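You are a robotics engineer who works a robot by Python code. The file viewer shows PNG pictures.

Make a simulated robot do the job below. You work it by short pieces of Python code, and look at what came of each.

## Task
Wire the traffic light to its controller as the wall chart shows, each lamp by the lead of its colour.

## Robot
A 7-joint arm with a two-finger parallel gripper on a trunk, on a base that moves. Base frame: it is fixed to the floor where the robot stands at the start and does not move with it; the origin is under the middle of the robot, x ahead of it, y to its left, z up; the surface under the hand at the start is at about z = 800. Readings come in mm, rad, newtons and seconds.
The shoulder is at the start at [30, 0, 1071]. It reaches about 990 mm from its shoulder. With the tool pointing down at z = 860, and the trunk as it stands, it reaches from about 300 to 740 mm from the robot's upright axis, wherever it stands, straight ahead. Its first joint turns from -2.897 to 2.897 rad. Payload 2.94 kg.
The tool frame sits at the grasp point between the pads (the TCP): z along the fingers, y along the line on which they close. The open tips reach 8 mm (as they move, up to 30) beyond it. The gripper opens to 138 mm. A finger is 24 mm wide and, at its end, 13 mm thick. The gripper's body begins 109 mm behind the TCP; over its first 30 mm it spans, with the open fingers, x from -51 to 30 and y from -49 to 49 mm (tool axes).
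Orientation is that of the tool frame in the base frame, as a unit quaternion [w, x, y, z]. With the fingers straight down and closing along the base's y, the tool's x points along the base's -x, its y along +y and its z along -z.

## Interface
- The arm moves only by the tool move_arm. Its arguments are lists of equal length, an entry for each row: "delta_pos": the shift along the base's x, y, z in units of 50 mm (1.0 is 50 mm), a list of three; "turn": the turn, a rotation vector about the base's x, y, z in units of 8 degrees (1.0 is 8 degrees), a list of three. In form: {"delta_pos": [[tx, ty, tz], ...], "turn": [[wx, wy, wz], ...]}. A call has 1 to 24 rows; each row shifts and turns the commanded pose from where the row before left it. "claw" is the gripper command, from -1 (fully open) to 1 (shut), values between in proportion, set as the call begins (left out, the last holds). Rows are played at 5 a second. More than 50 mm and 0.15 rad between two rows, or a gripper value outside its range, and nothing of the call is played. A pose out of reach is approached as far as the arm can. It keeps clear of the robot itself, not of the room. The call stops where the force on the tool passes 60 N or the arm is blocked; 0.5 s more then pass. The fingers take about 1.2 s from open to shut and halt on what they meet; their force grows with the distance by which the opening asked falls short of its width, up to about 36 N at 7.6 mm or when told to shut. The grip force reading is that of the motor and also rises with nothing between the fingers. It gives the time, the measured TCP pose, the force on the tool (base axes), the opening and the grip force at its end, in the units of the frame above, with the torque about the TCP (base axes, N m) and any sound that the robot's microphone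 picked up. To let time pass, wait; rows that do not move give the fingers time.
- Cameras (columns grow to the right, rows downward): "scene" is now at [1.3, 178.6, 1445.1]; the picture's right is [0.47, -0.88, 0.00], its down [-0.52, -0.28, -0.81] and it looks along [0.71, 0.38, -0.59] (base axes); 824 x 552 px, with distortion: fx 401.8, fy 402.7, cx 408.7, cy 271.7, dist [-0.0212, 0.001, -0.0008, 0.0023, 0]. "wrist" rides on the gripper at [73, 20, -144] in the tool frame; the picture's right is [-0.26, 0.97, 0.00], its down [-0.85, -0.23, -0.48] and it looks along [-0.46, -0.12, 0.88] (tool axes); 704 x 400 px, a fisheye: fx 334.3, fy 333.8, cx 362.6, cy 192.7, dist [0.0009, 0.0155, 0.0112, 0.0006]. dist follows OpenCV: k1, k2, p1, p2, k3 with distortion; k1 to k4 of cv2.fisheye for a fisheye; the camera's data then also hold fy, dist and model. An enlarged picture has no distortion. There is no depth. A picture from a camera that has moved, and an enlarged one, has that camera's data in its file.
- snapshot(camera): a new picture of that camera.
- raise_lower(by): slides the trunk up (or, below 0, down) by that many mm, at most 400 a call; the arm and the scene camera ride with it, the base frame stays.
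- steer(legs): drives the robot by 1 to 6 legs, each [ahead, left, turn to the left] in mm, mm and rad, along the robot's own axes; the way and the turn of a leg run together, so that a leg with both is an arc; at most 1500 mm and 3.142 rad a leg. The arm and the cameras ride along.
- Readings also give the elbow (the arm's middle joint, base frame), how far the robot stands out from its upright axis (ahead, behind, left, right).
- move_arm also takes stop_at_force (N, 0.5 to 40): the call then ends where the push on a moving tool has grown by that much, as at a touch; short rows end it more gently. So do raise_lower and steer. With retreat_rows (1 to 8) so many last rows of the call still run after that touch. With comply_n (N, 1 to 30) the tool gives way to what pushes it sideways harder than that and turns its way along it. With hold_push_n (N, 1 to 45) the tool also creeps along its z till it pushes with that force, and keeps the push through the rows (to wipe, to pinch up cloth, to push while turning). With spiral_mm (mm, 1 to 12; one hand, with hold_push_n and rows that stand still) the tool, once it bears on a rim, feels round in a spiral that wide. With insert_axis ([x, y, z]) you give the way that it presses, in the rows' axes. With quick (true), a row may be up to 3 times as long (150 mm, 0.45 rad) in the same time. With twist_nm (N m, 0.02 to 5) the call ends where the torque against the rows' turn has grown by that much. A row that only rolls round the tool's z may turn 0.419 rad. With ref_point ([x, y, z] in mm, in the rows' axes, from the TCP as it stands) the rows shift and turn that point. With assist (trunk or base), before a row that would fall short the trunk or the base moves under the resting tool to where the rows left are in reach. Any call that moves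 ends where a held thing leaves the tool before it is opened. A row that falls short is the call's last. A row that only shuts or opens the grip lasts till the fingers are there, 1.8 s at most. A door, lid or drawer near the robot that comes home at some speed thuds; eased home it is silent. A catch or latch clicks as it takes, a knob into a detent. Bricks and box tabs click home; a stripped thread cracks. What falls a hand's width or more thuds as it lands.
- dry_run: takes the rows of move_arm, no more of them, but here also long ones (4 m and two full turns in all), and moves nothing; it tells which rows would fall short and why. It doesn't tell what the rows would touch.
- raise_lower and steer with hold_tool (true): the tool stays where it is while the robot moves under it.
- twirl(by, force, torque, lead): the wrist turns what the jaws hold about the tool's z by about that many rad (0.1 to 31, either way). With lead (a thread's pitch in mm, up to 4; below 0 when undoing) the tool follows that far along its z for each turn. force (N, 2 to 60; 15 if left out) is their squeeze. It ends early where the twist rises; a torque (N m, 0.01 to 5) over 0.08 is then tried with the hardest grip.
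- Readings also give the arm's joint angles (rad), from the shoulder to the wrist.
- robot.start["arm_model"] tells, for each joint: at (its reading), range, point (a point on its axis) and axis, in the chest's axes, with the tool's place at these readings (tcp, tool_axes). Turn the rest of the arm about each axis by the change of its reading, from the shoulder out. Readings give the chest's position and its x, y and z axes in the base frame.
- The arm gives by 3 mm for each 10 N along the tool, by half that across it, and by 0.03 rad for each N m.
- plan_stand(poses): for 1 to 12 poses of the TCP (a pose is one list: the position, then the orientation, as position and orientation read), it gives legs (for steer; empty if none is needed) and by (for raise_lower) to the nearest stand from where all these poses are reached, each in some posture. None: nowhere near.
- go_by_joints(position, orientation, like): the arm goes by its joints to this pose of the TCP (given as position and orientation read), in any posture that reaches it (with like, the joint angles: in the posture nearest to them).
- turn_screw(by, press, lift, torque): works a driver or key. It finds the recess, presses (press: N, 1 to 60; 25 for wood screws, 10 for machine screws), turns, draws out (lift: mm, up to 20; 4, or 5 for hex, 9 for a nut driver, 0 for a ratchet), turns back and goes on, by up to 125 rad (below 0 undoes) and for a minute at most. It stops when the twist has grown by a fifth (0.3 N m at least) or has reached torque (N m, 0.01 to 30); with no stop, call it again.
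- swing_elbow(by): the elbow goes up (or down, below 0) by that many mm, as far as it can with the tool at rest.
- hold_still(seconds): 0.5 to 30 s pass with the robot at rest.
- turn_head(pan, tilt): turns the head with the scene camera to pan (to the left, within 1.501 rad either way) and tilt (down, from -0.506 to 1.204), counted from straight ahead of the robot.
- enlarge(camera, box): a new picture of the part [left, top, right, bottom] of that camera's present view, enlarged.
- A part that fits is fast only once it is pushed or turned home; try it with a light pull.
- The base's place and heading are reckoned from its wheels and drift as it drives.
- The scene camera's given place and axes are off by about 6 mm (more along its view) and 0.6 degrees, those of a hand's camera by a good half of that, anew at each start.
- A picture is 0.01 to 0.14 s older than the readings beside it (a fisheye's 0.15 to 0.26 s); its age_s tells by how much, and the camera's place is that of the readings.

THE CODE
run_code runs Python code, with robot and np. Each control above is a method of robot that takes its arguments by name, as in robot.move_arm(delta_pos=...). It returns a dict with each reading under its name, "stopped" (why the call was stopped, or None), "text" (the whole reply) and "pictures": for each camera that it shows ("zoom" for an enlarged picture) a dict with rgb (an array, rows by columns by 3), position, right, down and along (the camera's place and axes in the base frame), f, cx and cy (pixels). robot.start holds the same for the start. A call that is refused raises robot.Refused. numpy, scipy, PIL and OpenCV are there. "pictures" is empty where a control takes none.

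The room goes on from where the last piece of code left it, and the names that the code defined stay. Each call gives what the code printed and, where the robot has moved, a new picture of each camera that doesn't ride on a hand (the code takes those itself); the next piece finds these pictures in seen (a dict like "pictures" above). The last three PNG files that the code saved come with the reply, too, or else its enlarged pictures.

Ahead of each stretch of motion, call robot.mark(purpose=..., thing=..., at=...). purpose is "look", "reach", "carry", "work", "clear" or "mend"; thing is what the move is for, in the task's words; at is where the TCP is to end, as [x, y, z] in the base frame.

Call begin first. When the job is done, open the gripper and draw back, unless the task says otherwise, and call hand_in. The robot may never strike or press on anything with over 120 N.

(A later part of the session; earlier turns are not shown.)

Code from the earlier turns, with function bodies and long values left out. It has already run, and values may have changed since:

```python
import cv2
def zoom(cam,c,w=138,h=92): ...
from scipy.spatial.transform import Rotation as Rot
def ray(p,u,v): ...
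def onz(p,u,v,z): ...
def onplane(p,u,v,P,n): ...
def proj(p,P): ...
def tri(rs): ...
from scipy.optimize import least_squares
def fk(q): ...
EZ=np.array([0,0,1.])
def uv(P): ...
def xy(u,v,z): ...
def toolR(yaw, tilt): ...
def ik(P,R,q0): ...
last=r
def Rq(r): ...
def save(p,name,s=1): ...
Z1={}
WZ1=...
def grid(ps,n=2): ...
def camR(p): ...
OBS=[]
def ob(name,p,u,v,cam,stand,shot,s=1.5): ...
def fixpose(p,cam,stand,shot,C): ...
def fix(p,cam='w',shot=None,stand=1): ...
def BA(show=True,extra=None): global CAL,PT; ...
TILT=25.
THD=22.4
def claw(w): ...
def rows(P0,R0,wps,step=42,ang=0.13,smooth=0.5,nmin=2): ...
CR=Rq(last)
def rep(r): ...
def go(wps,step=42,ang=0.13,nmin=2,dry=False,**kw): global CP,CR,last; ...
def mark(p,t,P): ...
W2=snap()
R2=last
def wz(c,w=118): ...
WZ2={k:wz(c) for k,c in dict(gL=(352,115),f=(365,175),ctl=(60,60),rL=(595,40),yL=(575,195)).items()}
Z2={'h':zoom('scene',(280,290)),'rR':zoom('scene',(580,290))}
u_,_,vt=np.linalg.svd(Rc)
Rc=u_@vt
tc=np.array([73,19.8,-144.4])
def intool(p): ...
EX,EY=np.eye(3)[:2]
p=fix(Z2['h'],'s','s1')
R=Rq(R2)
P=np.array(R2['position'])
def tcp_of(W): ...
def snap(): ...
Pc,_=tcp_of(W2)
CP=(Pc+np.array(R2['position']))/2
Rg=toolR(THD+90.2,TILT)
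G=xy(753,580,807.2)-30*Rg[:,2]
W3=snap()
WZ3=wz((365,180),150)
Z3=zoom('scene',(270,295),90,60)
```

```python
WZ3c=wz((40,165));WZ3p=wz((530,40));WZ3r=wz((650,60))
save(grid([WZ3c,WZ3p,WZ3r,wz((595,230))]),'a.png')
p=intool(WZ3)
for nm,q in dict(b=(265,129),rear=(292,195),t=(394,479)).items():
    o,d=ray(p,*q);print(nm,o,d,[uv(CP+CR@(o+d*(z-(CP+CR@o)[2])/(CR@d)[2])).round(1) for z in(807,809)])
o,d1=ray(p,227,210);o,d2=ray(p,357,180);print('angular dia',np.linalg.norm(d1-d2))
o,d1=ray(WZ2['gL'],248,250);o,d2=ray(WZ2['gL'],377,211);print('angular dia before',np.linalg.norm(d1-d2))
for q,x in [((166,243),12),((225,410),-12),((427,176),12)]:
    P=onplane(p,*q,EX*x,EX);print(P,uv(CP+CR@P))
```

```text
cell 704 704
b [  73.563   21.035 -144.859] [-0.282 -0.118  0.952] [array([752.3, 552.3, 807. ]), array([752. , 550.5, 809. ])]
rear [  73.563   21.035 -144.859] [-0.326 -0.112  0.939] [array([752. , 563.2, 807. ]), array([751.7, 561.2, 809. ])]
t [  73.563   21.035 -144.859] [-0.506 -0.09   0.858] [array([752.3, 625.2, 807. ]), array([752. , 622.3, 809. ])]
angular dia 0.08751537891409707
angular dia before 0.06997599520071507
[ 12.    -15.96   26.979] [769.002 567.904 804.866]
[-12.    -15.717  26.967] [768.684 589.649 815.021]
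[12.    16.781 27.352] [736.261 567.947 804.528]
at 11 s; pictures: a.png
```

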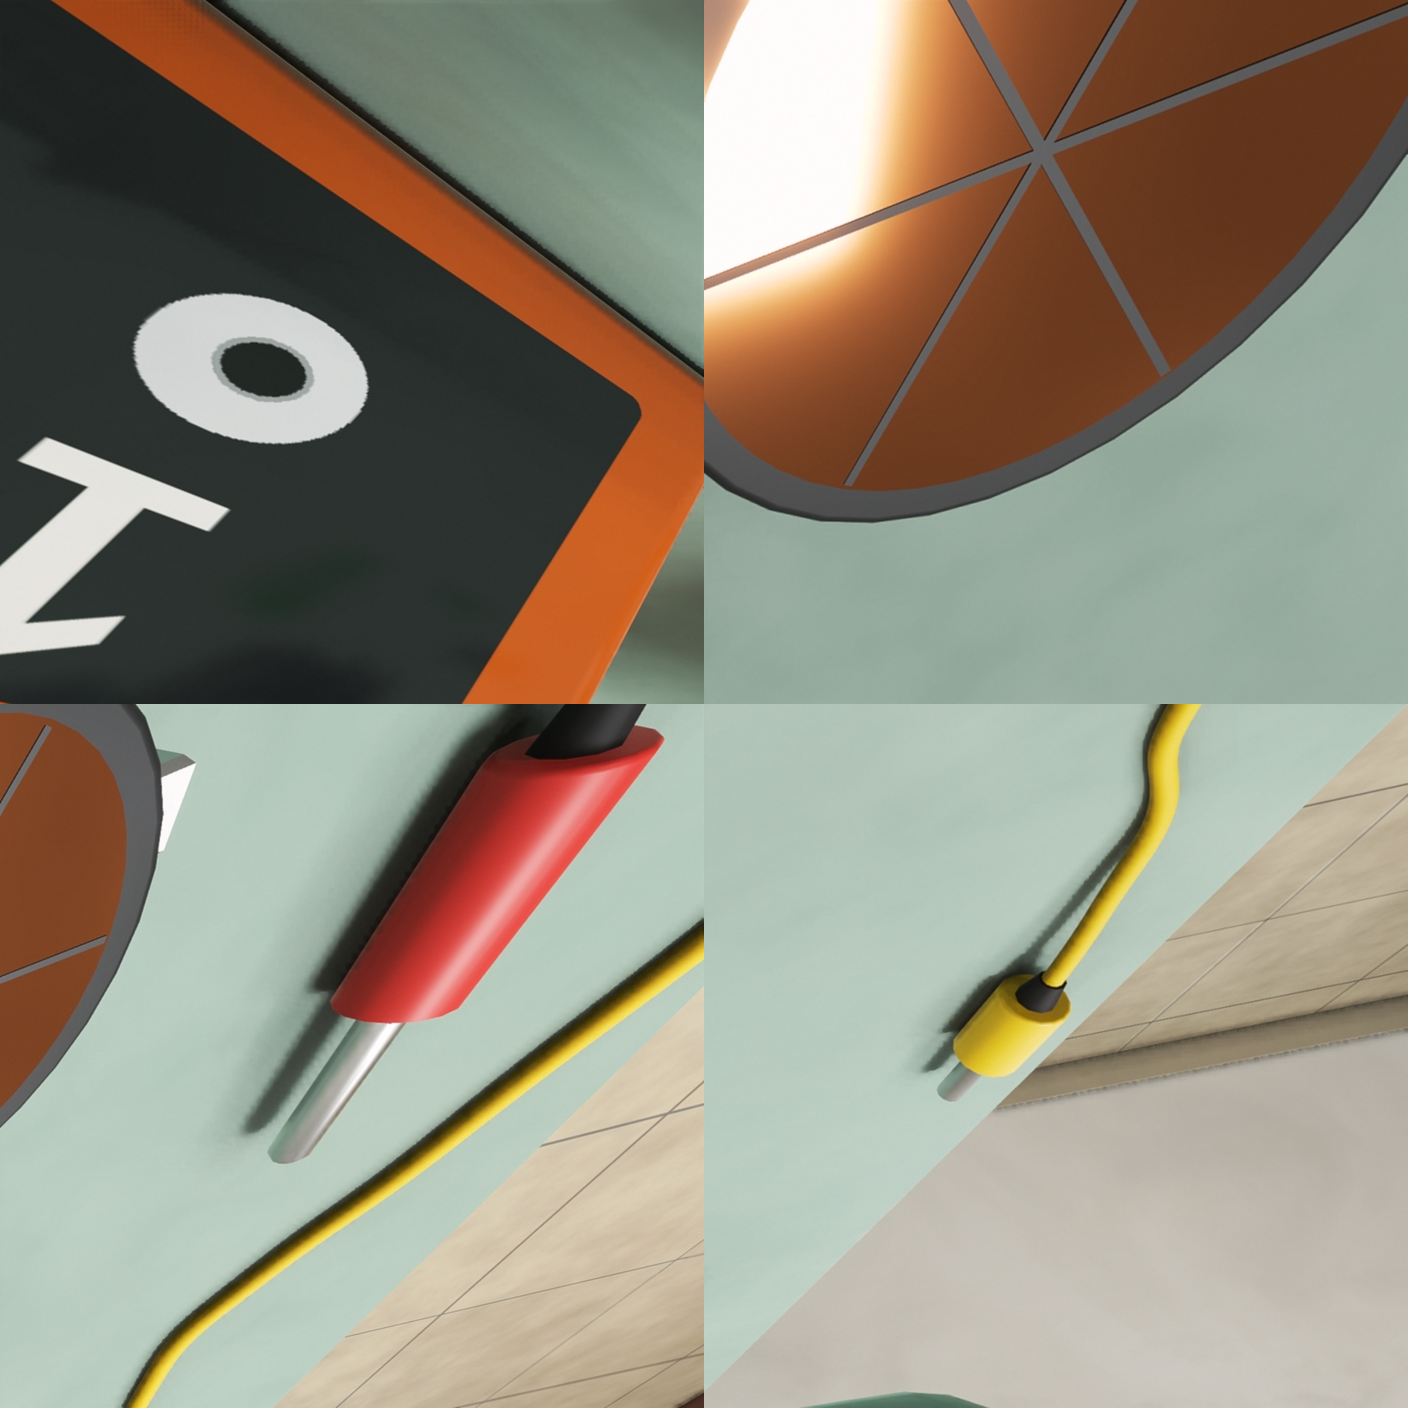

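```python
def atcmd(p,P=None):
    # camera place from the commanded pose (the readings carry about 1 mm of noise)
    P=CP if P is None else P
    q=dict(p);q['position']=P+camR(p)@Rc.T@tc;return q
P3=CP+xy(0,0.6,0)
ob('gLb',atcmd(WZ3,P3),265,129,'w',1,'w3',3);ob('gLt',atcmd(WZ3,P3),394,479,'w',1,'w3',4)
ob('c1',atcmd(WZ3c,P3),265,370,'w',1,'w3');ob('pr',atcmd(WZ3p,P3),338,153,'w',1,'w3',3)
ob('rLt',atcmd(WZ3r,P3),286,456,'w',1,'w3',4);ob('yLb',atcmd(wz((595,230)),P3),349,278,'w',1,'w3',3)
FING=[(WZ2['f'],(72,248),12,-20,27.9),(WZ2['f'],(153,466),-12,-20,27.9),(WZ2['f'],(490,144),12,20,27.9),(WZ1['gR'],(577,391),12,-69,7.3),(WZ1['gR'],(665,558),-12,-69,7.3),(WZ1['gL'],(292,566),12,69,7.3),(WZ1['ctl'],(667,188),-12,69,7.3)]
FD=[(camR(p).T@ray(p,*q)[1],np.array([x,y,z])) for p,q,x,y,z in FING]
def extra(C,P):
    R=Rc@Rot.from_rotvec(C['w'][3:]).as_matrix();o=tc+Rc@C['w'][:3]
    res=[np.cross(X-o,R@d)/1.0 for d,X in FD]
    zs=np.array([P[k][2] for k in('c1','c2','c3','lr','ly','lg') if k in P]);res.append((zs-zs.mean())/0.4)
    return np.concatenate(res)
BA(extra=extra)
print(CAL['w3'],CAL['w2'])
p=intool(WZ3)
for q,x in [((166,243),12),((225,410),-12),((427,176),12)]:
    P=onplane(p,*q,EX*x,EX);print(P,uv(P3+CR@P))
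```

```text
cost 11.5 n 74 w [ 0.678 -0.846  0.523  0.002  0.01  -0.002] +- [0.587 0.542 0.886] s [-0.813 -0.728 -1.603  0.001  0.006 -0.01 ] d [-1.977 -1.107  0.   ]
c1 [890.4 482.8 842.7] [1.1 1.2 1.3]
c2 [886.8 422.5 842.7] [1.2 1.2 1.3]
c3 [883.4 362.3 842.7] [1.2 1.1 1.3]
dr [871.1 149.1 871.2] [1.6 1.2 1.6]
dy [871.5  89.2 871.3] [1.9 1.3 1.7]
gLb [753.1 554.3 806. ] [0.6 1.  1.2]
gLt [752.9 626.3 806.6] [0.7 1.1 1.2]
gRb [754.8  -3.7 805. ] [2.  1.4 2.1]
gRt [754.2 -75.4 805.9] [2.2 1.5 2.1]
lr [870.8 149.3 842.6] [1.5 1.2 1.4]
ly [871.4  89.2 842.6] [1.6 1.3 1.4]
pr [680.9 485.9 846.7] [0.6 0.7 1.1]
rLb [563.7 485.8 806.3] [0.8 0.9 1.6]
rLt [560.1 557.8 807. ] [0.7 0.8 1.2]
rRb [589.6 -71.6 804.8] [1.9 1.4 2.2]
rRt [ 591.  -142.5  807.3] [2.1 1.5 2.3]
yLb [521.  746.2 807.1] [1.  1.1 1.2]
yLt [520.4 819.  806.9] [1.1 1.4 1.4]
yRb [525.8 188.7 805.9] [1.3 1.  1.9]
yRt [525.7 116.6 806.7] [1.5 1.1 1.9]
[ 0.129  0.371  0.42   0.    -0.    -0.   ] [-0.089 -0.689 -0.388 -0.     0.     0.   ]
[ 12.    -16.327  28.304] [769.368 569.065 803.665]
[-12.    -16.092  28.349] [769.057 590.834 813.768]
[12.    16.396 28.66 ] [736.644 569.101 803.343]
at 11 s; pictures: 053_zoom.png
```

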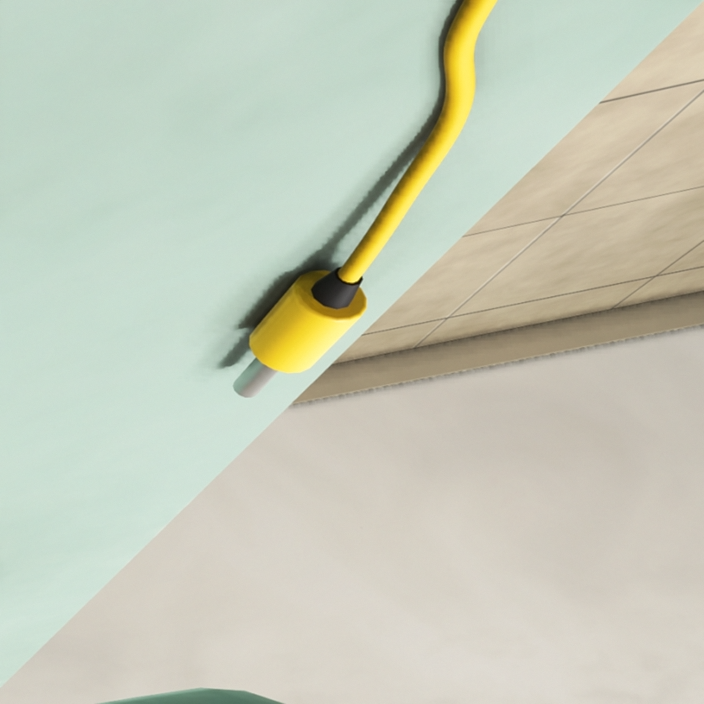

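```python
G=G-2.8*EZ
r=go([(G,Rg)],nmin=1,stop_at_force=4)
def grip(c):
    global last
    last=robot.move_arm(delta_pos=[[0,0,0]],turn=[[0,0,0]],claw=c);rep(last);return last
grip(1)
W4=snap();WZ4=wz((365,180),118);save(WZ4,'a.png');Z4=zoom('scene',(270,295),90,60);save(Z4,'b.png')
```

```text
t 11.3 stopped None uvz [752.5 567.2 831. ] err [-0.5 -0.1 -0.6] rot [-0.07  0.11 -0.02] F [-0.2 -0.8  0.8] M [0.   0.   0.05] open 32.0 0.0 q [-0.017, 0.972, 0.415, 1.276, 0.113, 0.833, -1.408] chest [6.8, 327.9, 1070.9]
    joints allow a turn about the tool's z of [4.887, -2.094]
t 12.7 stopped None uvz [752.4 567.2 830.8] err [-0.6 -0.1 -0.8] rot [-0.07  0.11 -0.02] F [-0.3 -0.2 -0.4] M [-0.02 -0.02  0.04] open 16.1 35.9 q [-0.017, 0.972, 0.415, 1.278, 0.113, 0.833, -1.408] chest [6.9, 328.0, 1070.9]
    mean force [-0.07, 0.15, 0.55]
    joints allow a turn about the tool's z of [4.887, -2.094]
tcp by camera [751.8 567.5 832.3] vs cmd [-1.2  0.1  0.7] [ 0.09  0.09 -0.02]
at 13 s; pictures: scene, a.png, b.png
```

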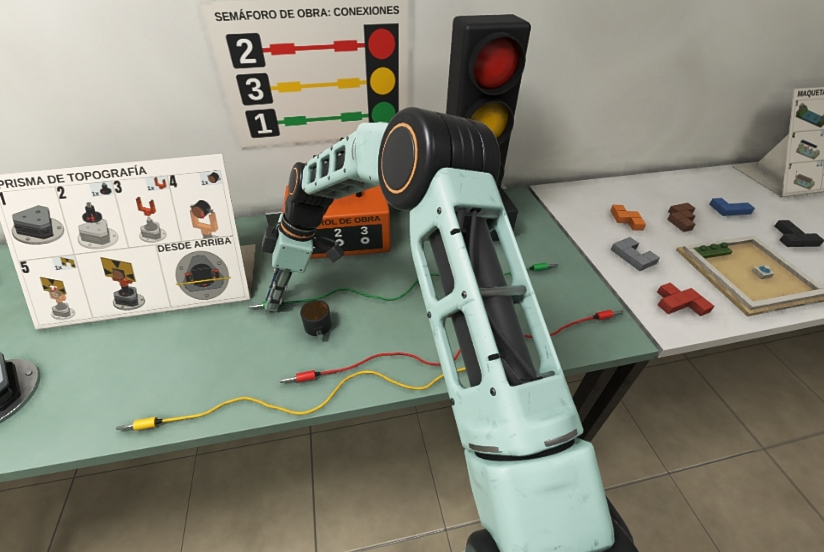

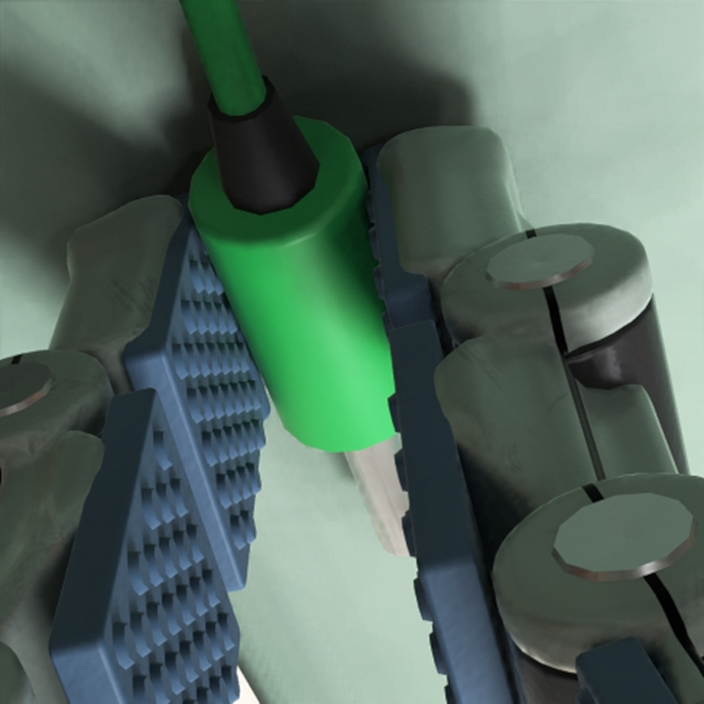

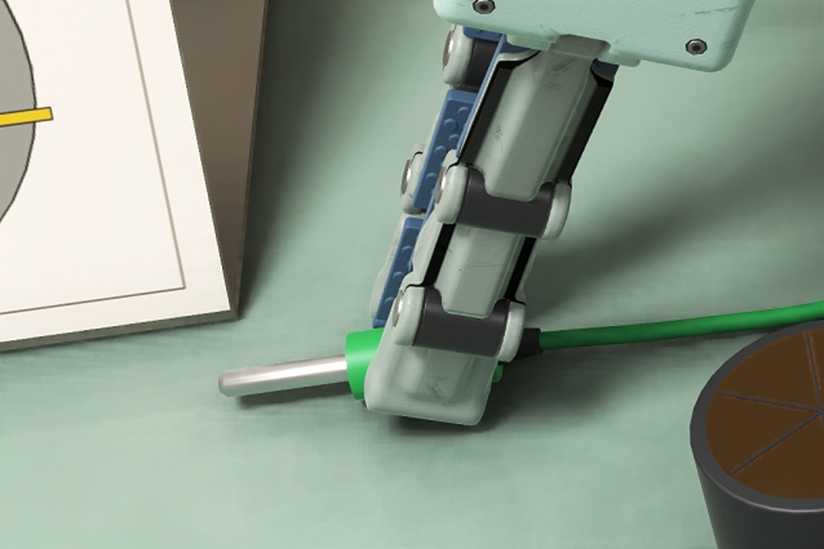

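```python
TIP=CR.T@(PT['gLt']-(CP+xy(0,0.3,0)));TIP[1]=0;print(TIP)
YC=THD-3.4
def axis(yaw): return np.array([np.cos(np.radians(yaw)),np.sin(np.radians(yaw)),0])
Ri=toolR(YC,TILT);A=axis(YC)
Pin=PT['c1']-Ri@TIP
mark('carry','green lead, left plug to controller socket 1',Pin+30*A)
r=go([(CP+xy(0,-8,38),CR),(Pin-12*A,Ri)],step=25)
W5=snap();WZ5=wz((370,200),118);save(WZ5,'a.png');Z5=zoom('scene',(312,255),90,60);save(Z5,'b.png');save(W5,'w.png',2)
print(proj(fix(atcmd(WZ5)),PT['c1']),proj(intool(WZ5),TIP),proj(intool(WZ4),TIP))
```

```text
[-42.592   0.     47.485]
t 16.4 stopped None uvz [818.8 487.3 868.3] err [-1.1  0.3  0.6] rot [-0.11  0.08  0.19] F [-0.1 -0.2  0.2] M [-0.01  0.    0.01] open 16.1 36.2 q [-0.627, 0.831, -0.435, 1.44, 0.265, 0.531, 0.237] chest [6.9, 327.9, 1070.9]
    joints allow a turn about the tool's z of [3.316, -4.014]
tcp by camera [820.1 487.  869.9] vs cmd [0.2 0.  2.1] [-0.15 -0.01 -0.01]
[399.289 470.784] [378.801 418.58 ] [409.701 540.68 ]
at 16 s; pictures: scene, a.png, b.png, w.png
```

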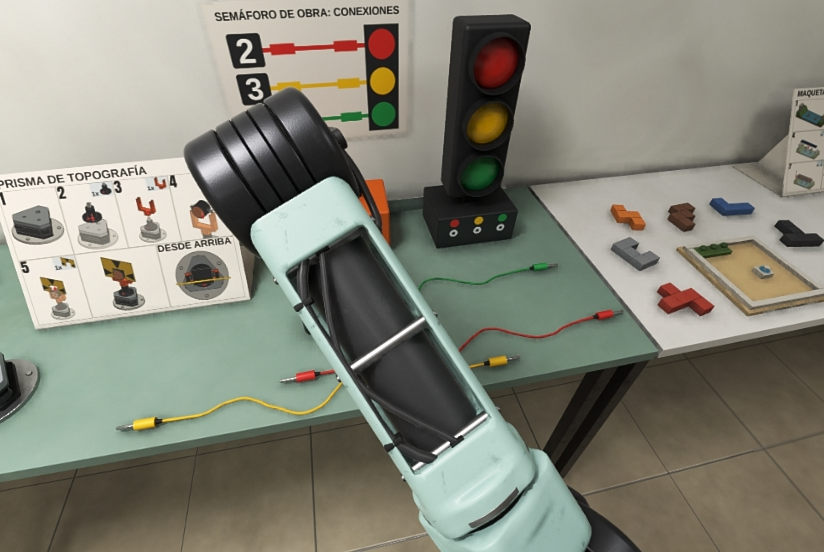

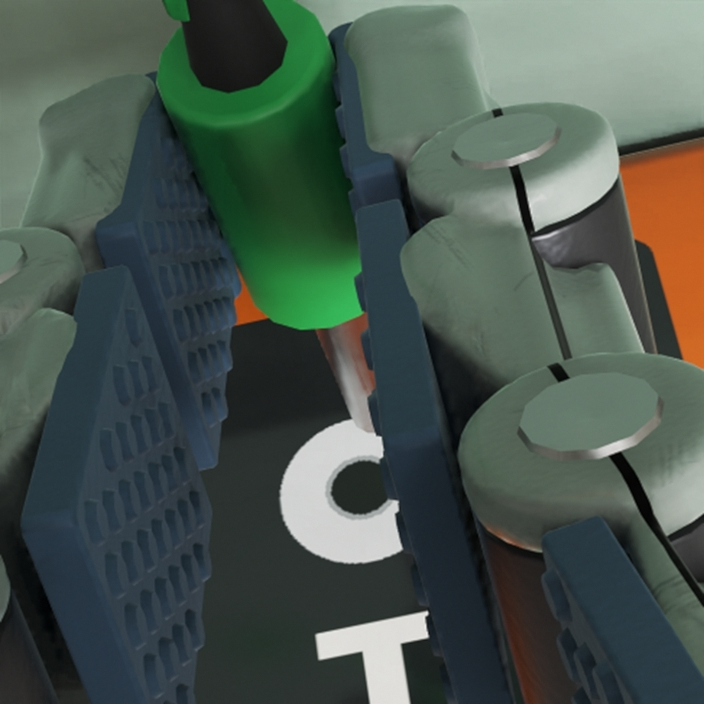

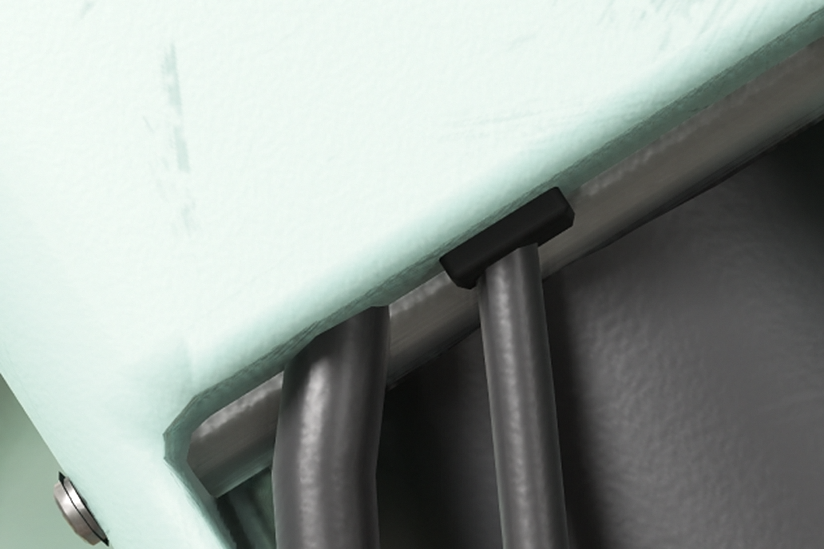

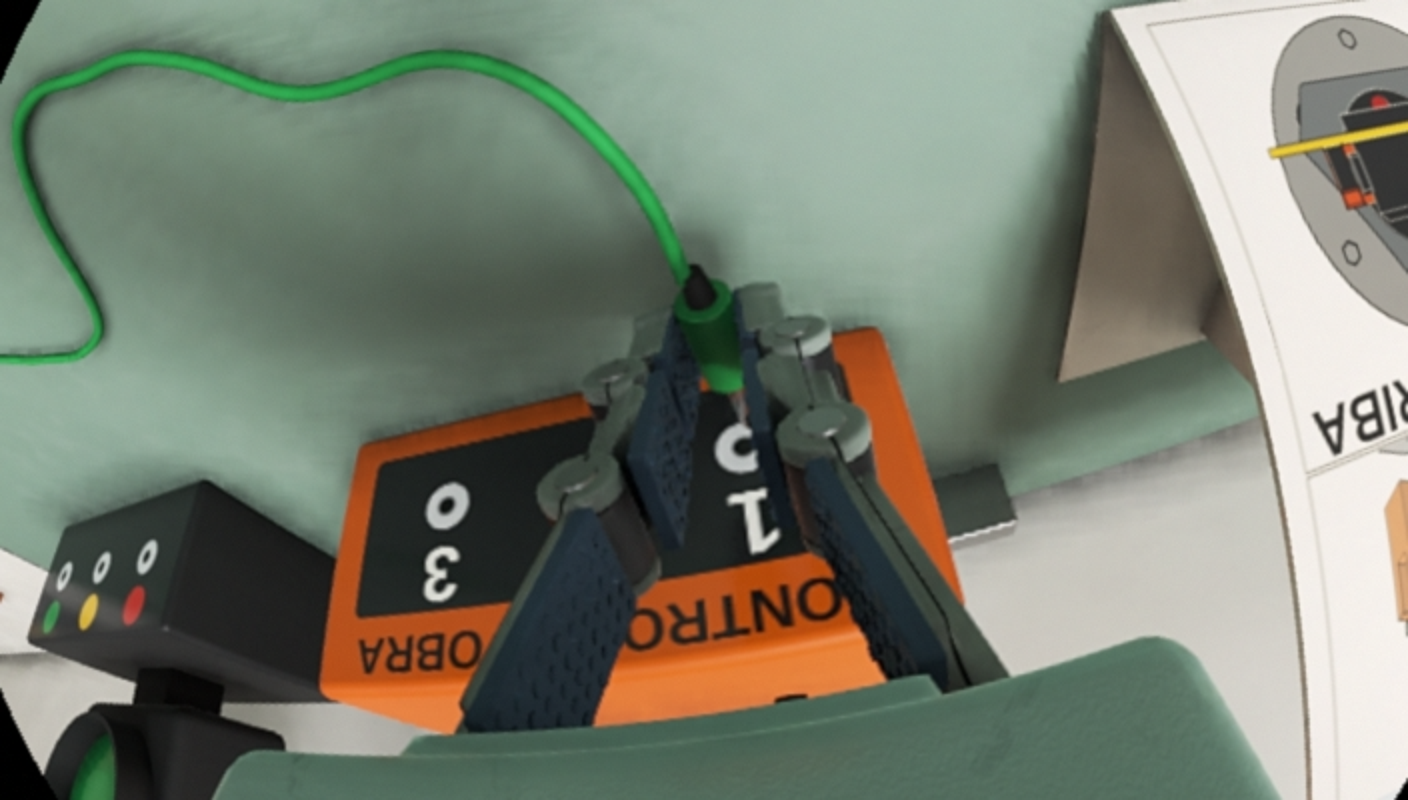

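```python
WZ5b=wz((224,262));WZ5c=wz((59,285));Z5=zoom('scene',(478,225),90,60)
save(grid([WZ5b,WZ5c]),'a.png');save(Z5,'b.png')
for p,ns in((WZ5b,['c3']),(WZ5c,['lr','ly','dr','dy'])):
    for n in ns:print(n,proj(fix(atcmd(p)),PT[n]))
for n in['lr','ly']:print(n,proj(fix(Z5,'s','s1'),PT[n]))
```

```text
cell 704 704
c3 [425.546 267.374]
lr [347.746  79.226]
ly [292.011  94.432]
dr [325.546 118.337]
dy [266.907 133.025]
lr [187.786 349.16 ]
ly [404.157 321.828]
at 16 s; pictures: a.png, b.png
```

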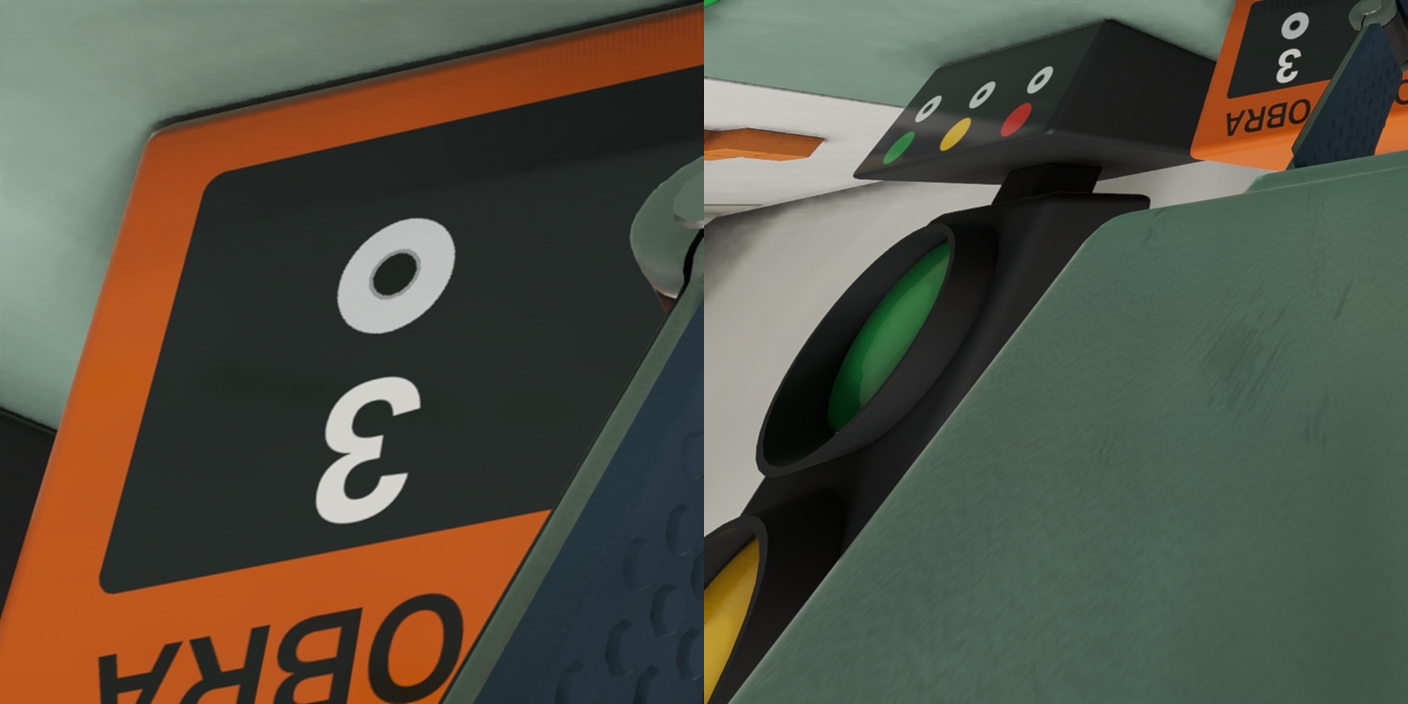

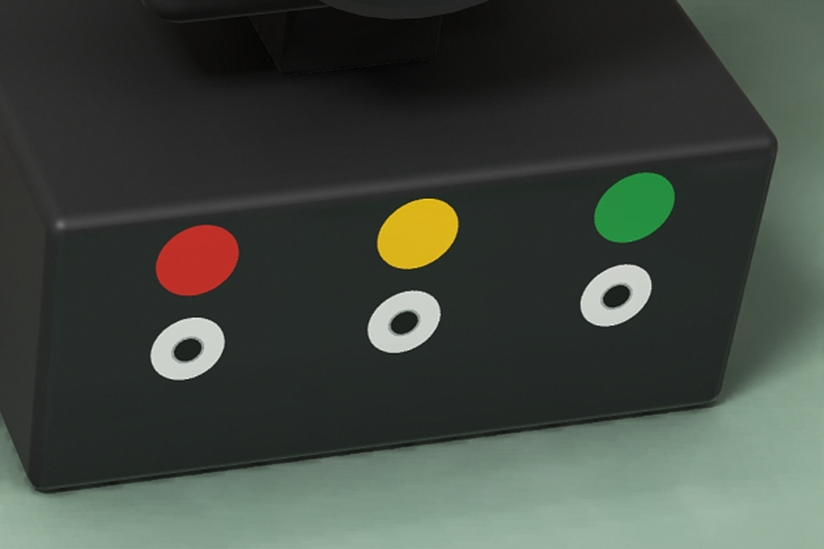

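```python
ob('c1',atcmd(WZ5),362,488,'w',1,'w5',2);ob('c3',atcmd(WZ5b),395,274,'w',1,'w5')
for n,q in dict(lr=(336,79),ly=(278.5,94.5),lg=(224,109),dr=(312.5,119),dy=(252,134),dg=(195,147.5)).items(): ob(n,atcmd(WZ5c),*q,'w',1,'w5',1)
for n,q in dict(lg=(616,295.5),dg=(634.5,207.5)).items(): ob(n,Z5,*q,'s',1,'s1')
def BA(show=True,extra=extra,ties=(('w2','w3'),)):
    global CAL,PT
    names=sorted({o[0] for o in OBS});names=[n for n in names if len({o[6] for o in OBS if o[0]==n})>1]
    obs=[o for o in OBS if o[0] in names];shots=sorted({o[6] for o in obs})
    dirs=[camR(o[1]).T@ray(o[1],o[2],o[3])[1] for o in obs]
    P0=np.concatenate([tri([ray(o[1],o[2],o[3]) for o in obs if o[0]==n])[0] for n in names])
    sig=np.r_[[2.5,2.5,3.5],[.005]*3,[4,4,6],[.008]*3,[5,5,.01],np.tile([2,2,2,.003,.003,.003],len(shots))]
    def un(x):
        c=x[:len(sig)]*sig;C={'w':c[:6],'s':c[6:12],'d':c[12:15]}
        for i,s in enumerate(shots):C[s]=c[15+6*i:21+6*i]
        return C,{n:x[len(sig)+3*i:len(sig)+3*i+3] for i,n in enumerate(names)}
    first={}
    for o in obs:first.setdefault(o[6],o)
    def f(x):
        C,P=un(x);res=[];ps={s:fixpose(o[1],o[4],o[5],s,C) for s,o in first.items()}
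        for o,d in zip(obs,dirs):
            oo,R=ps[o[6]];c=R.T@(P[o[0]]-oo);c/=np.linalg.norm(c)
            res.append((c-d)*o[1]['f']/o[7])
        for a,b in ties: res.append((C[a]-C[b])/np.array([1,1,1,.0015,.0015,.0015]))
        return np.concatenate(res+[x[:len(sig)]]+([extra(C,P)] if extra else []))
    s=least_squares(f,np.r_[np.zeros(len(sig)),P0]);CAL,PT=un(s.x)
    sd=np.sqrt(np.diag(np.linalg.inv(s.jac.T@s.jac)));SC,SP=un(sd)
    print('cost',round(s.cost,1),'n',len(obs),'w',CAL['w'],'s',CAL['s'])
    for k in shots: print(k,uv(CAL[k][:3]).round(1),np.degrees(uv(CAL[k][3:])).round(2))
    for i,o in enumerate(obs):
        e=np.linalg.norm(s.fun[3*i:3*i+3])
        if e>2.5:print('  big',o[0],o[6],round(e,1))
    for n in names:
        if show is True or n in show: print(n,uv(PT[n]).round(1))
BA()
def incam(p,X): return camR(p).T@(X-p['position'])
def cam2tool(c): return tc+Rc@CAL['w'][:3]+Rc@Rot.from_rotvec(CAL['w'][3:]).as_matrix()@c
p3=fix(atcmd(WZ3,P3),'w','w3')
TIP=cam2tool(incam(p3,PT['gLt']+2.8*EZ));BOOT=cam2tool(incam(p3,PT['gLb']+2.8*EZ));print(TIP,BOOT,proj(intool(WZ4),TIP),proj(intool(WZ4),BOOT))
p5=fix(atcmd(WZ5),'w','w5')
H=cam2tool(incam(p5,PT['c1']))
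Lft=np.cross(EZ,A);d=CR@(H-TIP);print('hole minus tip: along, left, up',d@A,d@Lft,d[2])
```

```text
cost 15.6 n 86 w [ 0.93  -0.778  0.613  0.002  0.008 -0.002] s [-1.198 -0.158 -0.014  0.001  0.007 -0.007]
s0 [ 0.4  0.2 -0.4] [-0.03 -0.04  0.02]
s1 [-0.3  0.2  0.5] [-0.04  0.04 -0.03]
w0 [-0.8 -0.1  0.8] [0.03 0.01 0.  ]
w1 [ 0.3  0.2 -0.9] [ 0.11 -0.04 -0.12]
w2 [-0.6 -1.5  0.1] [-0.02  0.04 -0.07]
w3 [ 0.1 -0.7  1. ] [-0.01  0.01 -0.08]
w5 [ 1.   1.8 -1.1] [-0.1   0.03  0.37]
c1 [889.2 481.2 843.9]
c2 [885.5 421.3 843.7]
c3 [882.2 361.5 843.5]
dg [869.2  29.3 872.4]
dr [869.  148.9 872. ]
dy [869.2  89.2 872.1]
gLb [753.  553.2 806.6]
gLt [753.  625.  807.2]
gRb [752.8  -3.1 805.9]
gRt [751.9 -74.5 806.9]
lg [869.1  29.5 843.7]
lr [868.6 149.1 843.6]
ly [869.   89.2 843.6]
pr [680.7 485.1 847.3]
rLb [563.8 485.4 806.9]
rLt [560.4 557.2 807.7]
rRb [588.  -70.3 805.6]
rRt [ 589.2 -141.   808. ]
yLb [522.  745.2 807.7]
yLt [521.6 817.8 807.5]
yRb [525.1 189.2 806.6]
yRt [524.9 117.4 807.5]
[-41.572   0.167  47.493] [23.734  0.308 17.546] [409.907 533.594] [243.384  86.388]
hole minus tip: along, left, up 10.857440910186526 -4.6232945928961025 2.6819829515088074
at 16 s; pictures: none, as the robot has not moved
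```

```python
r=go([(CP+8*A-4.6*Lft+2.2*EZ,Ri)])
def draw(p,pts,name=None,s=1):
    im=p['rgb'].copy()
    for q in pts: cv2.drawMarker(im,(int(round(q[0])),int(round(q[1]))),(255,0,255),cv2.MARKER_CROSS,12,1)
    if name: save(im,name,s)
    return im
W6=snap();WZ6=wz((370,200),118);WZ6b=wz((224,262))
save(grid([draw(WZ6,[proj(intool(WZ6),TIP),proj(intool(WZ6),TIP+CR.T@A*2.9)]),WZ6b]),'a.png')
```

```text
t 17.4 stopped None uvz [827.1 482.5 869. ] err [-0.5  0.6 -0.9] rot [-0.3   0.24  0.14] F [ 0.2  0.4 -0.8] M [-0.01  0.01  0.  ] open 16.1 36.0 q [-0.606, 0.843, -0.428, 1.41, 0.267, 0.546, 0.225] chest [6.9, 328.0, 1070.9]
    joints allow a turn about the tool's z of [3.316, -4.014]
tcp by camera [827.5 482.4 870.4] vs cmd [-0.1  0.5  0.5] [-0.1   0.06  0.1 ]
cell 704 704
at 17 s; pictures: scene, a.png
```

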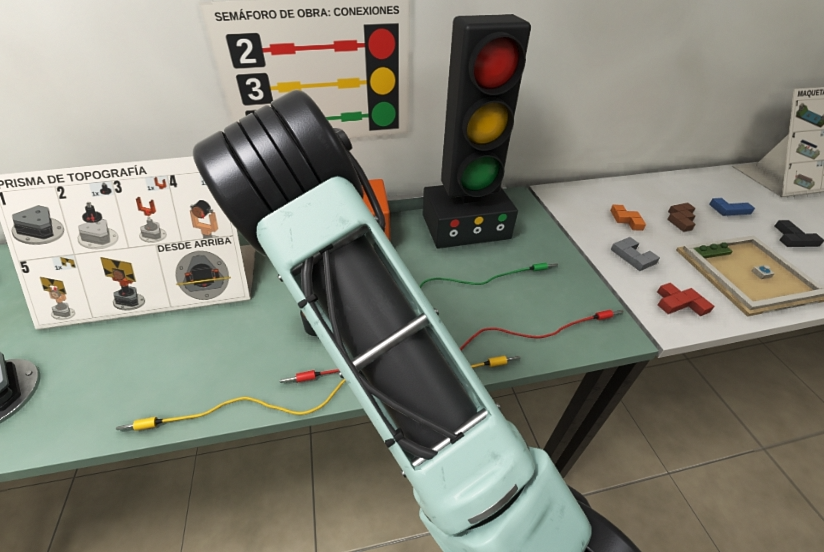

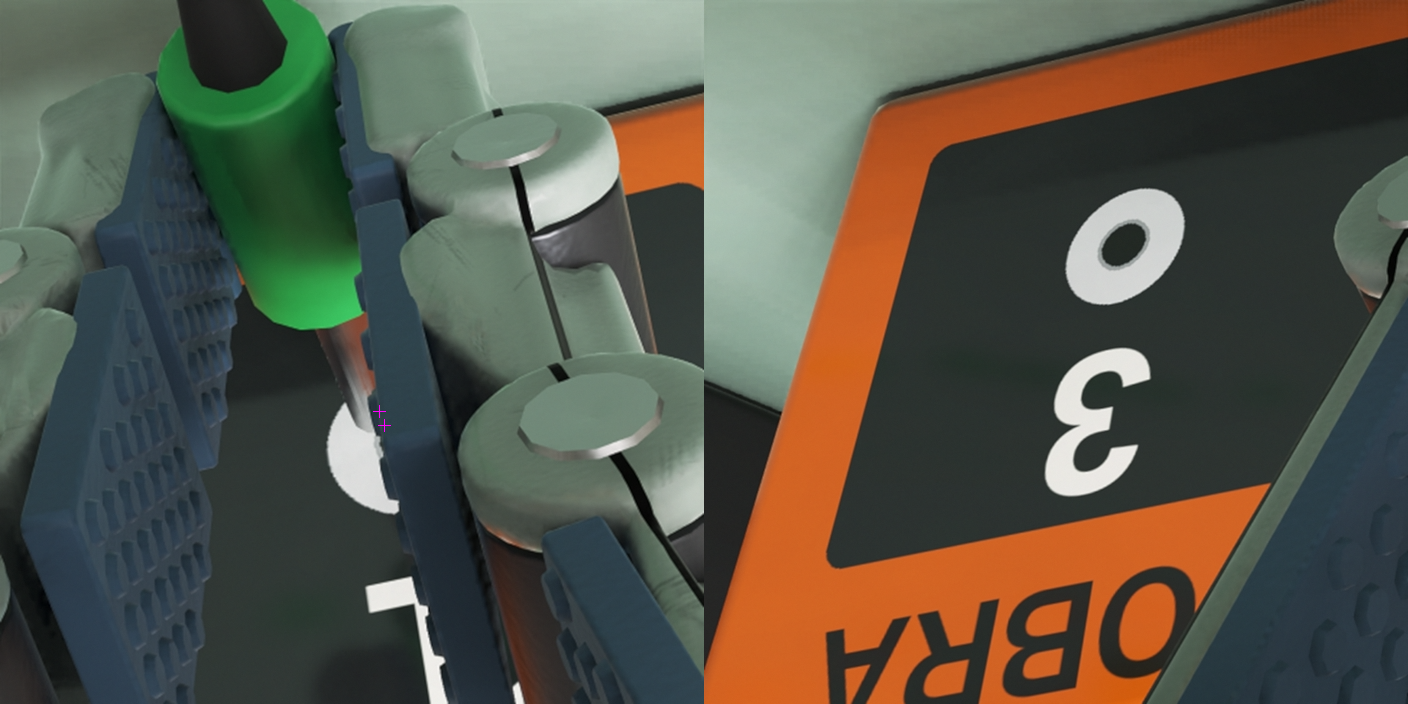

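```python
last=robot.hold_still(seconds=0.5);rep(last)
W7=snap();WZ7=wz((370,200),118);WZ7b=wz((224,262));WZ7c=wz((75,270),80)
print(W7['age_s'],WZ7['age_s'],WZ6['age_s'],WZ5b['age_s'])
save(grid([draw(WZ7,[proj(intool(WZ7),TIP),proj(intool(WZ7),TIP+CR.T@A*2.9)]),WZ7b,WZ7c]),'a.png')
```

```text
t 17.9 stopped None uvz [827.  482.4 869.3] err [-0.5  0.5 -0.6] rot [-0.3   0.24  0.14] F [-0.1 -0.3  0.4] M [0.01 0.02 0.  ] open 16.1 36.1 q [-0.606, 0.843, -0.429, 1.41, 0.267, 0.545, 0.225] chest [6.9, 328.0, 1070.9]
    mean force [-0.03, -0.36, -0.21]
tcp by camera [827.5 482.3 870.7] vs cmd [-0.1  0.4  0.8] [-0.09  0.01  0.11]
0.231 0.231 0.223 0.209
cell 704 704
at 18 s; pictures: scene, a.png
```

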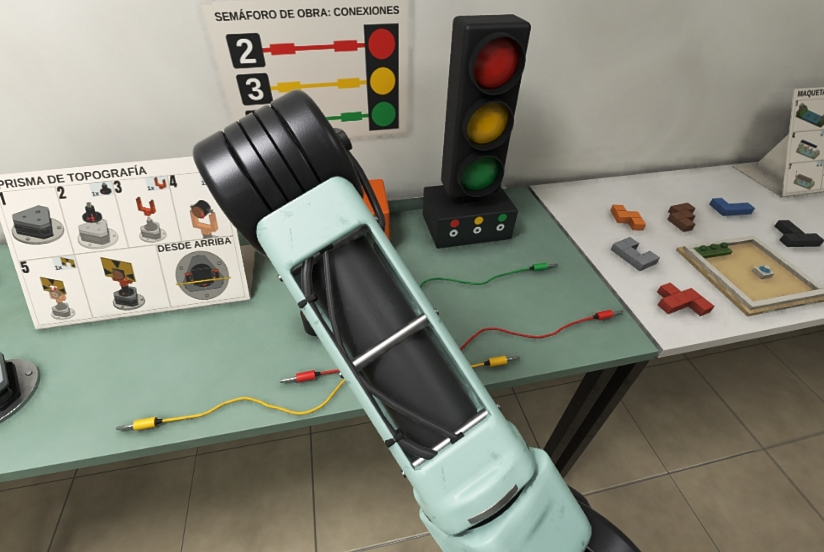

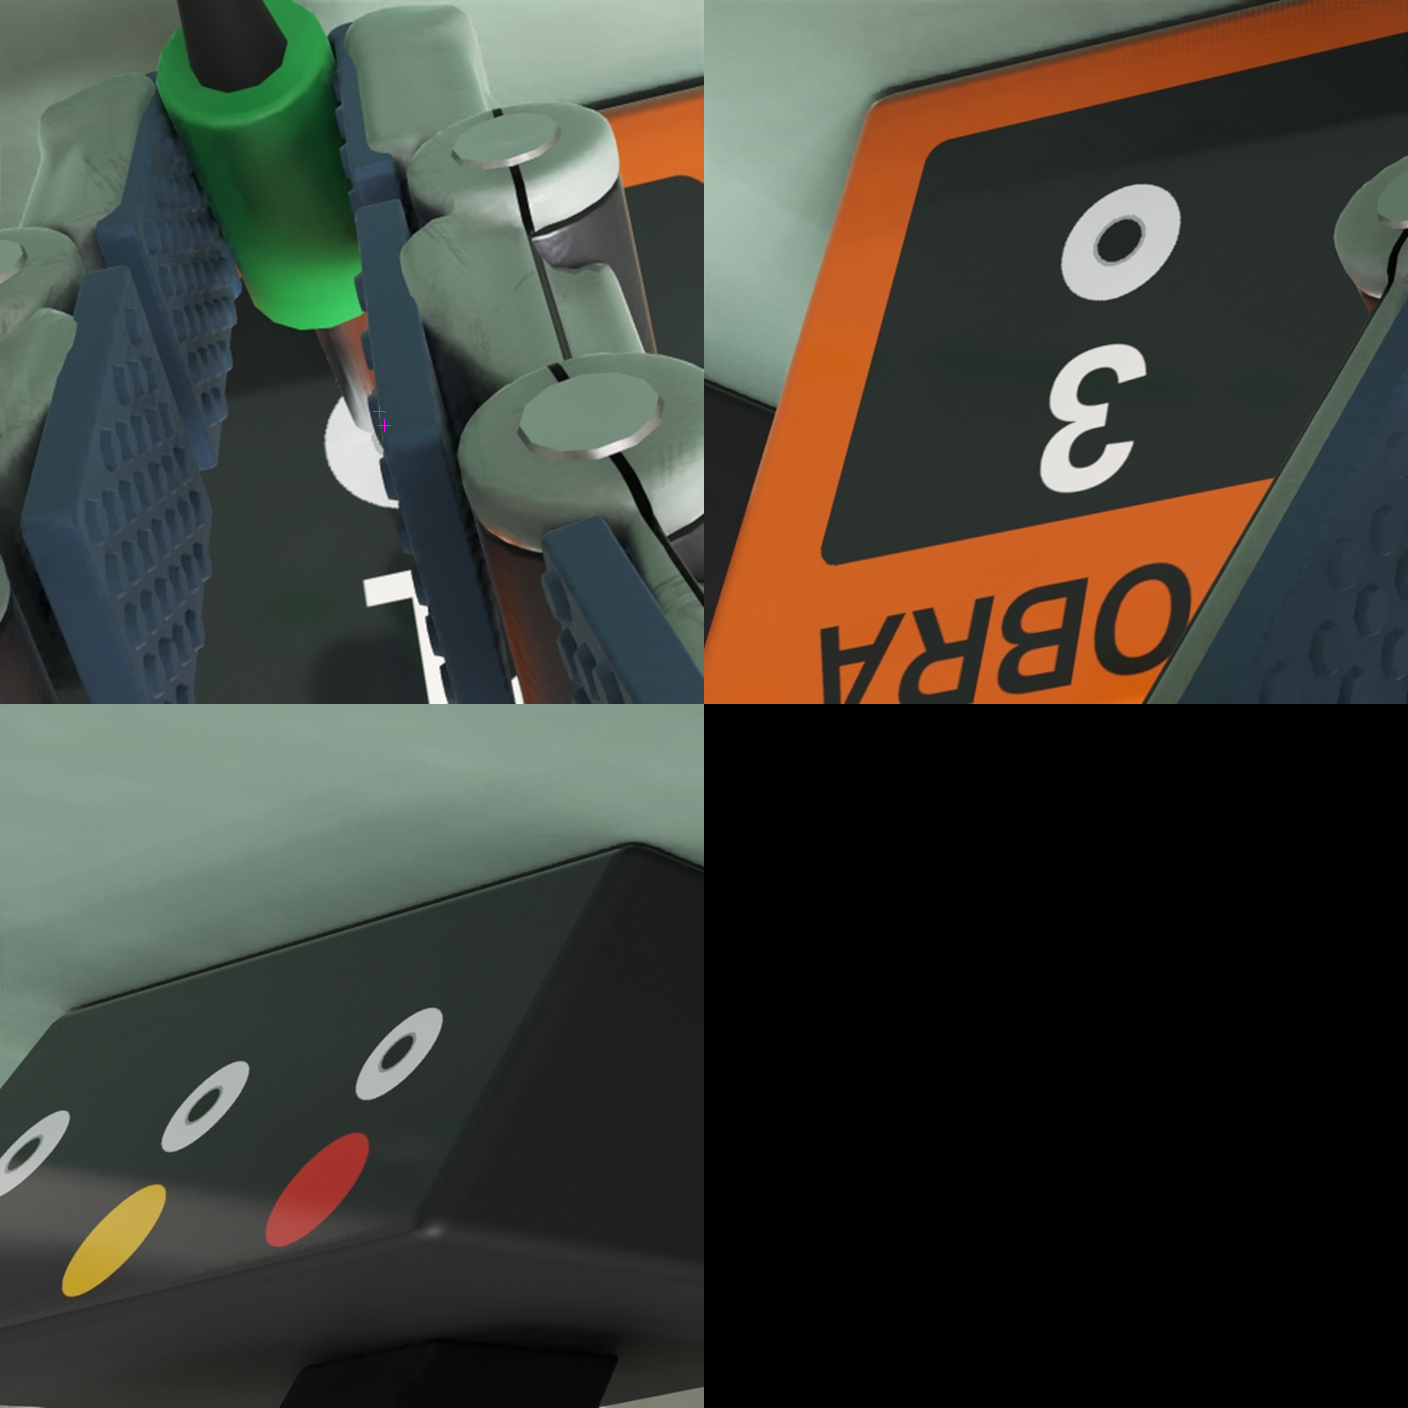

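```python
P7=CP+xy(-0.3,0.4,0)
ob('c1',atcmd(WZ7,P7),409,433,'w',1,'w7',3);ob('c3',atcmd(WZ7b,P7),415.5,240.5,'w',1,'w7')
for n,q in dict(lr=(397,349.5),ly=(204,403),lg=(25,451),dr=(315,486),dy=(113,537)).items(): ob(n,atcmd(WZ7c,P7),*q,'w',1,'w7',2)
SS={'w2':4,'w5':4}
def BA(show=True,extra=extra,ties=()):
    global CAL,PT
    names=sorted({o[0] for o in OBS});names=[n for n in names if len({o[6] for o in OBS if o[0]==n})>1]
    obs=[o for o in OBS if o[0] in names];shots=sorted({o[6] for o in obs})
    dirs=np.array([camR(o[1]).T@ray(o[1],o[2],o[3])[1] for o in obs])
    wt=np.array([o[1]['f']/o[7] for o in obs])[:,None]
    pi=[names.index(o[0]) for o in obs];si=[shots.index(o[6]) for o in obs]
    P0=np.concatenate([tri([ray(o[1],o[2],o[3]) for o in obs if o[0]==n])[0] for n in names])
    sig=np.concatenate([[2.5,2.5,3.5],[.005]*3,[4,4,6],[.008]*3,[5,5,.01]]+[np.array([1,1,1,.002,.002,.002])*SS.get(s,0.9) for s in shots])
    def un(x):
        c=x[:len(sig)]*sig;C={'w':c[:6],'s':c[6:12],'d':c[12:15]}
        for i,s in enumerate(shots):C[s]=c[15+6*i:21+6*i]
        return C,{n:x[len(sig)+3*i:len(sig)+3*i+3] for i,n in enumerate(names)}
    first={}
    for o in obs:first.setdefault(o[6],o)
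    def f(x):
        C,P=un(x);ps=[fixpose(first[s][1],first[s][4],first[s][5],s,C) for s in shots]
        O=np.array([p[0] for p in ps])[si];R=np.array([p[1] for p in ps])[si]
        c=np.einsum('nij,ni->nj',R,x[len(sig):].reshape(-1,3)[pi]-O);c/=np.linalg.norm(c,axis=1)[:,None]
        res=[((c-dirs)*wt).ravel()]
        for a,b in ties: res.append((C[a]-C[b])/np.array([1,1,1,.0015,.0015,.0015]))
        return np.concatenate(res+[x[:len(sig)]]+([extra(C,P)] if extra else []))
    s=least_squares(f,np.r_[np.zeros(len(sig)),P0]);CAL,PT=un(s.x)
    print('cost',round(s.cost,1),'n',len(obs),'w',CAL['w'],'s',CAL['s'])
    for k in (shots if show is True else [OBS[-1][6]]): print(k,uv(CAL[k][:3]).round(1),np.degrees(uv(CAL[k][3:])).round(2))
    for i,o in enumerate(obs):
        e=np.linalg.norm(s.fun[3*i:3*i+3])
        if e>2.5:print('  big',o[0],o[6],round(e,1))
    for n in names:
        if show is True or n in show: print(n,uv(PT[n]).round(1))
BA()
p3=fix(atcmd(WZ3,P3),'w','w3')
TIP=cam2tool(incam(p3,PT['gLt']+3.3*EZ));BOOT=cam2tool(incam(p3,PT['gLb']+3.3*EZ));print(TIP,BOOT,proj(intool(WZ4),TIP),proj(intool(WZ4),BOOT))
p7=fix(atcmd(WZ7,P7),'w','w7')
H=cam2tool(incam(p7,PT['c1']))
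d=CR@(H-TIP);print('hole minus tip: along, left, up',d@A,d@Lft,d[2],proj(p7,PT['c1']))
save(draw(wz((372,205),40),[]),'a.png')
```

```text
cost 12.2 n 93 w [ 0.936 -0.885  0.285  0.001  0.008 -0.002] s [-0.922 -0.854 -0.948  0.001  0.007 -0.009]
s0 [ 0.1  0.1 -0.1] [ 0.   -0.02  0.01]
s1 [-0.1 -0.   0.2] [-0.03  0.02 -0.01]
w0 [-0.2 -0.1  0.4] [ 0.01 -0.01  0.01]
w1 [ 0.4  0.2 -0.4] [ 0.07 -0.04 -0.02]
w2 [-0.3 -1.8 -0.4] [0.06 0.08 0.04]
w3 [ 0.1 -0.4  0.8] [-0.01 -0.03 -0.03]
w5 [-0.4  0.7 -0.1] [0.01 0.05 0.8 ]
w7 [-0.3  0.3 -0.8] [-0.02  0.05  0.01]
c1 [889.7 481.5 843.9]
c2 [886.  421.4 843.8]
c3 [882.7 361.4 843.7]
dg [871.2  28.6 872.4]
dr [870.1 148.7 872.4]
dy [870.7  88.8 872.4]
gLb [753.  553.  806.8]
gLt [752.9 625.  807.2]
gRb [754.1  -3.9 806.3]
gRt [753.3 -75.4 807.4]
lg [871.1  28.9 843.7]
lr [870.  148.8 843.7]
ly [870.6  88.7 843.7]
pr [680.9 484.9 847.4]
rLb [563.8 484.9 807. ]
rLt [560.4 556.8 807.6]
rRb [589.1 -71.5 806.1]
rRt [ 590.5 -142.2  808.7]
yLb [521.5 744.9 807.6]
yLt [520.8 817.4 807.6]
yRb [525.7 188.3 806.9]
yRt [525.6 116.4 807.9]
[-41.563   0.216  46.691] [23.803  0.339 16.594] [410.792 536.451] [243.801  89.466]
hole minus tip: along, left, up 5.384334356878249 2.364613409667324 -0.3971584960124992 [408.279 431.383]
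at 18 s; pictures: a.png
```

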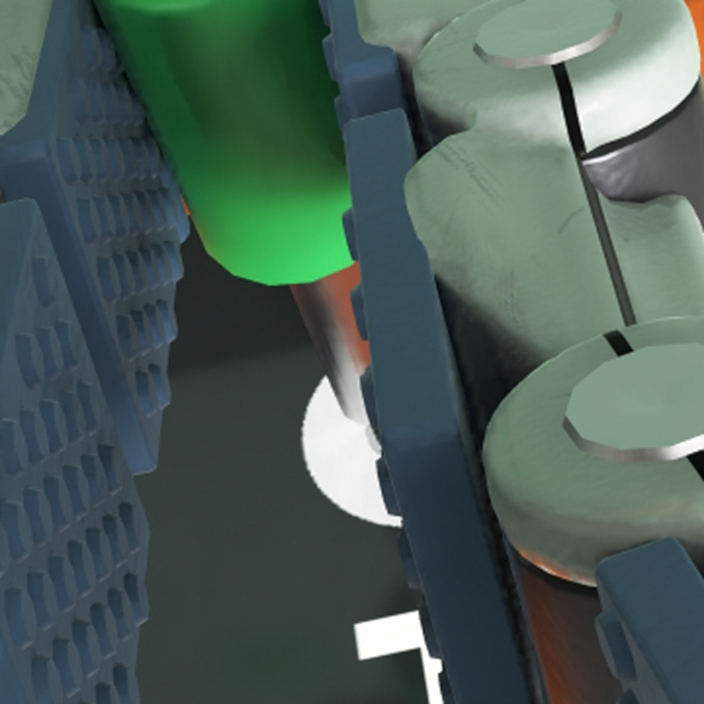

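```python
def steps(ds,**kw):
    global CP,last
    ds=np.array(ds,float)
    r=robot.move_arm(delta_pos=(ds/50).tolist(),turn=np.zeros_like(ds).tolist(),**kw);last=r
    CP=CP+ds.sum(0);rep(r)
    if r['stopped']: CP=np.array(r['position'])
    return r
def rep(r):
    P=np.array(r['position']);print('t',r['clock'],'stopped',r['stopped'],'uvz',uv(P).round(1),'err',uv(P-CP).round(1),'rot',np.degrees(uv(Rot.from_matrix(Rq(r)@CR.T).as_rotvec())).round(2),'F',uv(np.array(r['force'])).round(1),'M',uv(np.array(r['torque'])).round(2),'open',r['opening'],r['grip_force'],'q',r['joint angles'],'chest',r['chest position'])
    for k in r:
        if k not in robot.start and not k.startswith('joints allow'): print('   ',k,uv(np.array(r[k])).round(1) if k=='mean force' else r[k])
Pface=CP+5.4*A+2.3*Lft-0.5*EZ
mark('work','green lead, left plug into controller socket 1',Pface+30*A)
r=steps([2.3*Lft-0.5*EZ+1*A,1.5*A,2*A,2*A,2*A,2.5*A,3*A,0*A,0*A],stop_at_force=8)
print('depth',(np.array(r['position'])-Pface)@A)
W8=snap();WZ8=wz((370,200),118);WZ8b=wz((224,262));save(grid([WZ8,WZ8b]),'a.png')
```

```text
t 19.8 stopped None uvz [841.2 483.8 869.3] err [-0.4  0.5 -0.1] rot [-0.3   0.24  0.14] F [ 0.2  0.3 -0.1] M [0.04 0.04 0.04] open 16.1 36.3 q [-0.586, 0.876, -0.424, 1.346, 0.267, 0.576, 0.225] chest [6.9, 328.0, 1070.9]
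    mean force [ 0.4 -0.  -0.3]
depth 8.150743799983497
tcp by camera [841.3 484.9 870.1] vs cmd [-0.3  1.5  0.7] [-0.21  0.17  0.21]
cell 704 704
at 20 s; pictures: scene, a.png
```

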